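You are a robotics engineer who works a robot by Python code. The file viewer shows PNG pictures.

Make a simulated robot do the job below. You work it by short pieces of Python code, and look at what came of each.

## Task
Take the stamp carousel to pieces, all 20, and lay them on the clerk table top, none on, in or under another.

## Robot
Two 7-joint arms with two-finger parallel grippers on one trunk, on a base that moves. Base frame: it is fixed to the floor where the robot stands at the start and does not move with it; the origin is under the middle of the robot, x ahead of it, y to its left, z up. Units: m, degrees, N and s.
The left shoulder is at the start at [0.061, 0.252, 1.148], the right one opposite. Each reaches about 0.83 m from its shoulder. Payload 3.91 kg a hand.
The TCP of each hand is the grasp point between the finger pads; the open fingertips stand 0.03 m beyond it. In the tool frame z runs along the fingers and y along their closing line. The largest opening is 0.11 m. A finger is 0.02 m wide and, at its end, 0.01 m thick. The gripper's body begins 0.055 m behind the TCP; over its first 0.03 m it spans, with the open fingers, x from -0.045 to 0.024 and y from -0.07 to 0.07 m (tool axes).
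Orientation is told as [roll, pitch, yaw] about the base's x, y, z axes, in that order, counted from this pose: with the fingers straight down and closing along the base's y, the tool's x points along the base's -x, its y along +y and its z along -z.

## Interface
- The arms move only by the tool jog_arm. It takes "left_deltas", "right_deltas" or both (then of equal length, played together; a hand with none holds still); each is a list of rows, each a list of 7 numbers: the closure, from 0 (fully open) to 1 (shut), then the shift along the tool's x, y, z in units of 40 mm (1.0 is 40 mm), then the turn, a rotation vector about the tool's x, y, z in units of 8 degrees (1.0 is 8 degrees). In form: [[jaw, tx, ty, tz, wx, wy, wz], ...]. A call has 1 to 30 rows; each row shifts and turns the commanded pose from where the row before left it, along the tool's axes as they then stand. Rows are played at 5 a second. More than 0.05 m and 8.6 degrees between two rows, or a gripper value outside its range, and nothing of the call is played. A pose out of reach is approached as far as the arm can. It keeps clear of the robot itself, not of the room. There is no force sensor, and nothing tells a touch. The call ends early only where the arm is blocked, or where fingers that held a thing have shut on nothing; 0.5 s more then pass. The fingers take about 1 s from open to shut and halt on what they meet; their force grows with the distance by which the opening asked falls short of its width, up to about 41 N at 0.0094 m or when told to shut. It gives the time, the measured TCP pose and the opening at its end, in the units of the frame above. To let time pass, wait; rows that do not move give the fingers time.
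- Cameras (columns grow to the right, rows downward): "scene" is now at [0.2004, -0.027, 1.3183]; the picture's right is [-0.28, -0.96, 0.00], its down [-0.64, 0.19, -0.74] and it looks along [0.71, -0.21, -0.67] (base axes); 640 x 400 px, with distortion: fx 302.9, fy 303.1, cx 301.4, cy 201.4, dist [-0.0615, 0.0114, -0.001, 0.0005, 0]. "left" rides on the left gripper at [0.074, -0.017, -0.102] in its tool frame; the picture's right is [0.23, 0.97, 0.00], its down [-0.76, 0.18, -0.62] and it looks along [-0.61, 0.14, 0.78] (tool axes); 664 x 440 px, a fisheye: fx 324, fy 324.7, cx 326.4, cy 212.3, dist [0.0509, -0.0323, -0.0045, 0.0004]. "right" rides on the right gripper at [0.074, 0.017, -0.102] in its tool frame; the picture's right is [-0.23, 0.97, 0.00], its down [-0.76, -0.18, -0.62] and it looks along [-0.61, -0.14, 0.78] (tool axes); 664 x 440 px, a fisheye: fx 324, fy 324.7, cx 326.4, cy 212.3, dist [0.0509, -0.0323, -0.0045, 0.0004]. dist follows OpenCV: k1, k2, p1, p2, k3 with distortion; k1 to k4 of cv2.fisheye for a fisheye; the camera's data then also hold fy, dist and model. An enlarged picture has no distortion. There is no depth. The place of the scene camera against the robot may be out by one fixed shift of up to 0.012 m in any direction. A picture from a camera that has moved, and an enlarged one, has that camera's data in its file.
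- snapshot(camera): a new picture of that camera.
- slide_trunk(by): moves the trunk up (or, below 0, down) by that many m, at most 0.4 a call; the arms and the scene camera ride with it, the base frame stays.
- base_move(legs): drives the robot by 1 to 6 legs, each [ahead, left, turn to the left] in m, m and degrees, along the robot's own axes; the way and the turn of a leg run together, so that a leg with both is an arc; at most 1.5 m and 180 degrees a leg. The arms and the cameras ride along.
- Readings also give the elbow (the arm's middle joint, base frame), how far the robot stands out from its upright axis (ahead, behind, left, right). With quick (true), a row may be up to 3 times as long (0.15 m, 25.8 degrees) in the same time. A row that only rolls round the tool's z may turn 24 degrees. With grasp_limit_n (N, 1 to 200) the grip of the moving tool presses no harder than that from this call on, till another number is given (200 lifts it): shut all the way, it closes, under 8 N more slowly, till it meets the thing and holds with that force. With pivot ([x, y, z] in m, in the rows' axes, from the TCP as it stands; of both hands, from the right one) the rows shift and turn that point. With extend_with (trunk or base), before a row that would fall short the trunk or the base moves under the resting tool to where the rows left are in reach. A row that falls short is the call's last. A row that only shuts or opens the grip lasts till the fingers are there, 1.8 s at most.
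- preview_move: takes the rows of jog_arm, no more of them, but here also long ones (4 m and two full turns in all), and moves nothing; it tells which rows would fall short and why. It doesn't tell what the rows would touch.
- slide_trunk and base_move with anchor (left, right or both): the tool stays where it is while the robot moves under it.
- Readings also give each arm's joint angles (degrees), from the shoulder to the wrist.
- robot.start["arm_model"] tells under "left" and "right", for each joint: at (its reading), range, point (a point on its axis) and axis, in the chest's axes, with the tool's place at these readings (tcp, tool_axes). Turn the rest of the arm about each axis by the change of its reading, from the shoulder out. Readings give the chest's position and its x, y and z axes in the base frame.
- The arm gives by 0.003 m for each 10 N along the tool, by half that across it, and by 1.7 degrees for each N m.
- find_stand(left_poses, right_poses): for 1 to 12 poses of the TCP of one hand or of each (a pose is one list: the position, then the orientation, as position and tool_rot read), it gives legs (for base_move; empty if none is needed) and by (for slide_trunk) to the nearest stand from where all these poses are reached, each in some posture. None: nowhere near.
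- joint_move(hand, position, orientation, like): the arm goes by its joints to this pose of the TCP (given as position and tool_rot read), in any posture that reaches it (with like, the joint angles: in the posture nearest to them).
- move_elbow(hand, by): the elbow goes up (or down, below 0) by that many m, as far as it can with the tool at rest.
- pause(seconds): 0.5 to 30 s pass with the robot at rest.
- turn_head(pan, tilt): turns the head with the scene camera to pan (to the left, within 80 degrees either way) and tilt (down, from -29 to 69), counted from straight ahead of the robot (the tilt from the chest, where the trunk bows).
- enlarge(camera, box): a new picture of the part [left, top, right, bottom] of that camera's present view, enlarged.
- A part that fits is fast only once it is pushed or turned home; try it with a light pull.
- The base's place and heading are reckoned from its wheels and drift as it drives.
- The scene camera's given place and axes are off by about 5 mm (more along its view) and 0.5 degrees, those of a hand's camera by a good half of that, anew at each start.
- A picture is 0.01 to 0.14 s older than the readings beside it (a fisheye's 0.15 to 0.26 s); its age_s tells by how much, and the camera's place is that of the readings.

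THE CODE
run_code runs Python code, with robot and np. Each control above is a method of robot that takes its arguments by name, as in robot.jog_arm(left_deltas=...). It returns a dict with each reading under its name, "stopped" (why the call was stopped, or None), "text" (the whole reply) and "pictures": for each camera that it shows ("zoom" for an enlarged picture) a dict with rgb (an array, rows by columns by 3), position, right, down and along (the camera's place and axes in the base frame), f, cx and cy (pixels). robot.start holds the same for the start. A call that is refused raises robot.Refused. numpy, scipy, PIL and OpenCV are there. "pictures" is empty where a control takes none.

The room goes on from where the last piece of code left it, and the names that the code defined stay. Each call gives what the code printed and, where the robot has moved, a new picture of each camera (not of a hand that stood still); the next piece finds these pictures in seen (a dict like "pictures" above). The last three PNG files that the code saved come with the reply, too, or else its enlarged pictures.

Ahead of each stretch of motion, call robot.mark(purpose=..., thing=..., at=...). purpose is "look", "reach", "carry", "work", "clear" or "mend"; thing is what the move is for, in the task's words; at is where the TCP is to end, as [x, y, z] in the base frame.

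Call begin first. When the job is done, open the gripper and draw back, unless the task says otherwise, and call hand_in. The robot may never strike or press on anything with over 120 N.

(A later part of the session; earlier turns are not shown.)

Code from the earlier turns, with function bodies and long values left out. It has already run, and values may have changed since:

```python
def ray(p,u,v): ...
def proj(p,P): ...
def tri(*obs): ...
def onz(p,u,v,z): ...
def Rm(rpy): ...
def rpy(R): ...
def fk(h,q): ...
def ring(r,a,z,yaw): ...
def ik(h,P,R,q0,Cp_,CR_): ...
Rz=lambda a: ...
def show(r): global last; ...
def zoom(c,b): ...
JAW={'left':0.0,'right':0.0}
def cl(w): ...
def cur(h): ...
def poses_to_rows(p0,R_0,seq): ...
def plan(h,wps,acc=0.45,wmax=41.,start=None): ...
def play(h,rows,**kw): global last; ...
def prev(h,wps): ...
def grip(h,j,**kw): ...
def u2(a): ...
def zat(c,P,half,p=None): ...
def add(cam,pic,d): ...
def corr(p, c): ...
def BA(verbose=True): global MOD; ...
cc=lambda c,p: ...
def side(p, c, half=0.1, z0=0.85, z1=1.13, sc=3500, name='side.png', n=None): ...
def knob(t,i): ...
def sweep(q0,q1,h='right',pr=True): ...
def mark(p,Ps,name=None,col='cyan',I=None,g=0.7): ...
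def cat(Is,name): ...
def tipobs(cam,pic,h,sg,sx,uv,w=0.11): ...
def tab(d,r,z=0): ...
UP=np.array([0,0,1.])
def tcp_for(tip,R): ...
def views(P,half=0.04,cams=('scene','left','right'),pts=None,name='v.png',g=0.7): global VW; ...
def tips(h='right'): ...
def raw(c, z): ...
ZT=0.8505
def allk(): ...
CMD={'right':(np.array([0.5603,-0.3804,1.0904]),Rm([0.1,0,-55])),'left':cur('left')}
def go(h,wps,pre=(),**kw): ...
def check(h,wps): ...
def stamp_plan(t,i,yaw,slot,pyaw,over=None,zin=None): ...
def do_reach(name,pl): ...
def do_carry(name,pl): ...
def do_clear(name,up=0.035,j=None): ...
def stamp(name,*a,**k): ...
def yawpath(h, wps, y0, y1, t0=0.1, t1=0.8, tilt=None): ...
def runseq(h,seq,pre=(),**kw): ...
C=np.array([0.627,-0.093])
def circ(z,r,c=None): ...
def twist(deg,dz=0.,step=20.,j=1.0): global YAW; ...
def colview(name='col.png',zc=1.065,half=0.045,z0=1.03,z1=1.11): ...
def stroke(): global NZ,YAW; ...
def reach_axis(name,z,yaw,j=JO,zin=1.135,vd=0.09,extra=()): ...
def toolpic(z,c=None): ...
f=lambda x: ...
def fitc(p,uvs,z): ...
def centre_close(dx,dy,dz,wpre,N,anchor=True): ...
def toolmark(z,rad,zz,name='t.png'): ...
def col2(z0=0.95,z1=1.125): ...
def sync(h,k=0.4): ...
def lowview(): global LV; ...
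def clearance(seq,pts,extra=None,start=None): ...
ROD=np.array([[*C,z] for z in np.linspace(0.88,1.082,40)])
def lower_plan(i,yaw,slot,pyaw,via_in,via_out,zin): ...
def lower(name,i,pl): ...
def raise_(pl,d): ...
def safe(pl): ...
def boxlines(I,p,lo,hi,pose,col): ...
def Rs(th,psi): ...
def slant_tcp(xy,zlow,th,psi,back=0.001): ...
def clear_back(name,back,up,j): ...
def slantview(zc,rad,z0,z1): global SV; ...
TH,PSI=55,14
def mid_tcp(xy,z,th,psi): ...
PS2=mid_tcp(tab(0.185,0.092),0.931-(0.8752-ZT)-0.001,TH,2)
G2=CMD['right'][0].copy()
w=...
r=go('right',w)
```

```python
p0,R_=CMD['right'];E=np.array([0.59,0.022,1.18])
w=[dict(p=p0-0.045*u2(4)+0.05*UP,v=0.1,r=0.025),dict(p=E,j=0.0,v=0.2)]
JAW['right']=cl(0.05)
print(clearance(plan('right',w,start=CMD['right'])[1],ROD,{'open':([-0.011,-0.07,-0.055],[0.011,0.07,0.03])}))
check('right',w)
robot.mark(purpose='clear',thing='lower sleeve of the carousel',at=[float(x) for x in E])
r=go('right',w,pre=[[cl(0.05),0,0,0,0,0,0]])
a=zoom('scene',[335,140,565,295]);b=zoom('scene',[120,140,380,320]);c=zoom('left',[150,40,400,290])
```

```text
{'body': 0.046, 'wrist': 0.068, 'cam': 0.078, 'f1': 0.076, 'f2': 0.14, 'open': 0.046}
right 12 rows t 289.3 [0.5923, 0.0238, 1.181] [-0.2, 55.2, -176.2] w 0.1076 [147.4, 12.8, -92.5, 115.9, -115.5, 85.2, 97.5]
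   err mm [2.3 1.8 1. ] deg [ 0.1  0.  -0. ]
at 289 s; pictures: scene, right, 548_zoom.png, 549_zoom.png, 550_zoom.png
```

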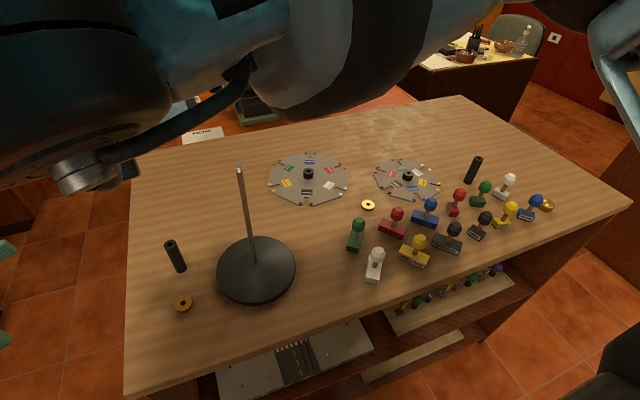

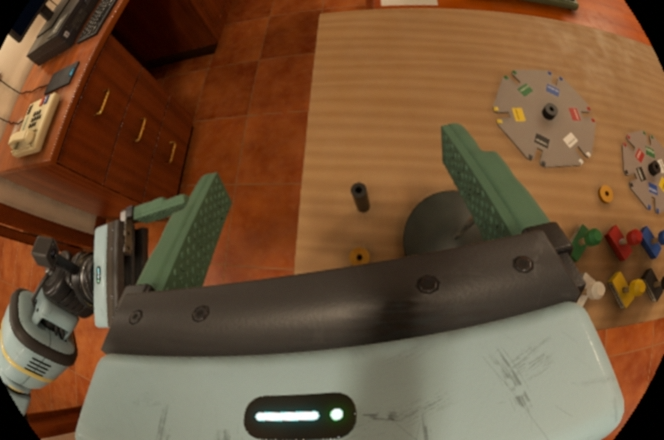

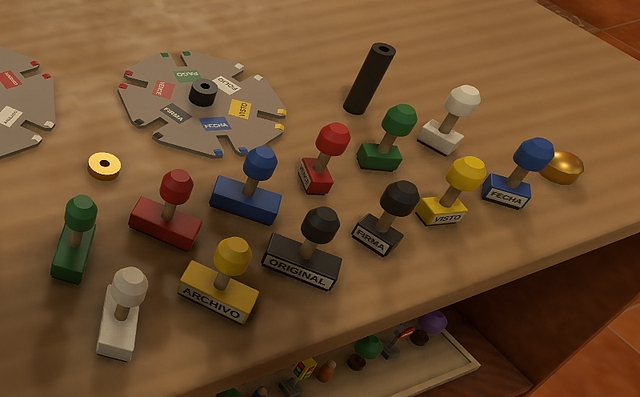

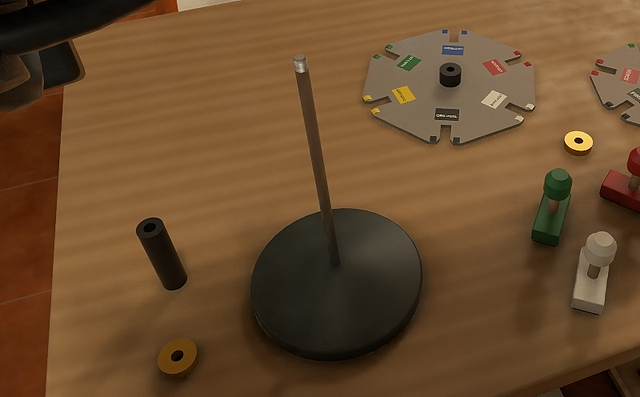

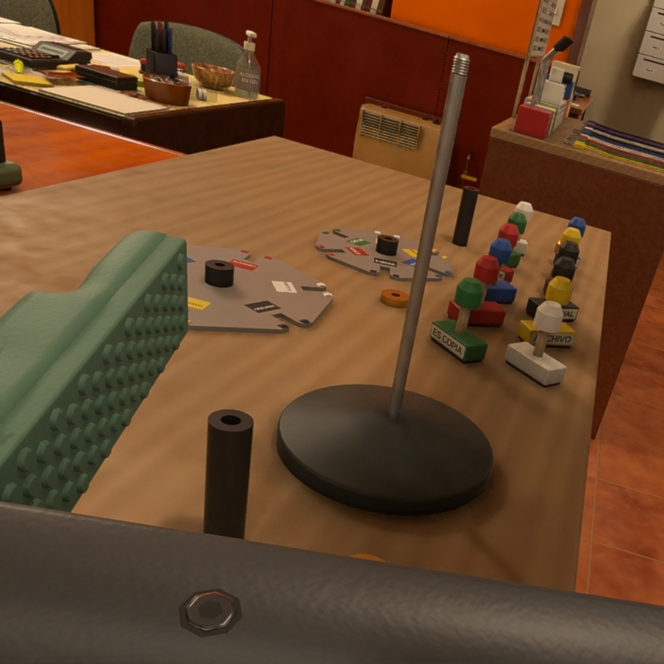

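```python
cat([mark(cc(c_,zat(c_,[*C,0.88],0.028)),[[*C,0.8]],g=0.5) for c_ in('scene','left')],'root.png')
A=cc('scene',a);n_=onz(A,565,163,ZT+0.015);f_=onz(A,541,145,ZT+0.064);print(n_,f_,np.linalg.norm((n_-f_)[:2]))
```

```text
[ 0.4788 -0.7146  0.8655] [ 0.4826 -0.6417  0.9145] 0.07302750239673356
at 289 s; pictures: root.png
```

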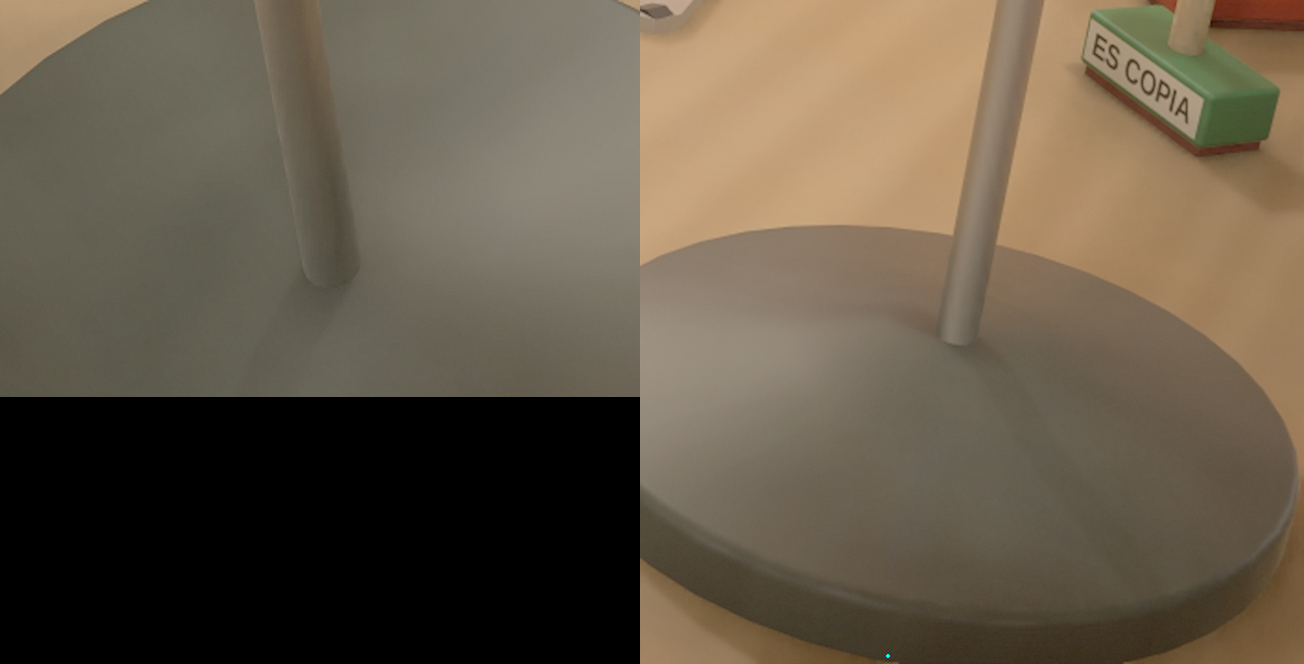

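Request:
hand_in()

```text
Handed in.
```

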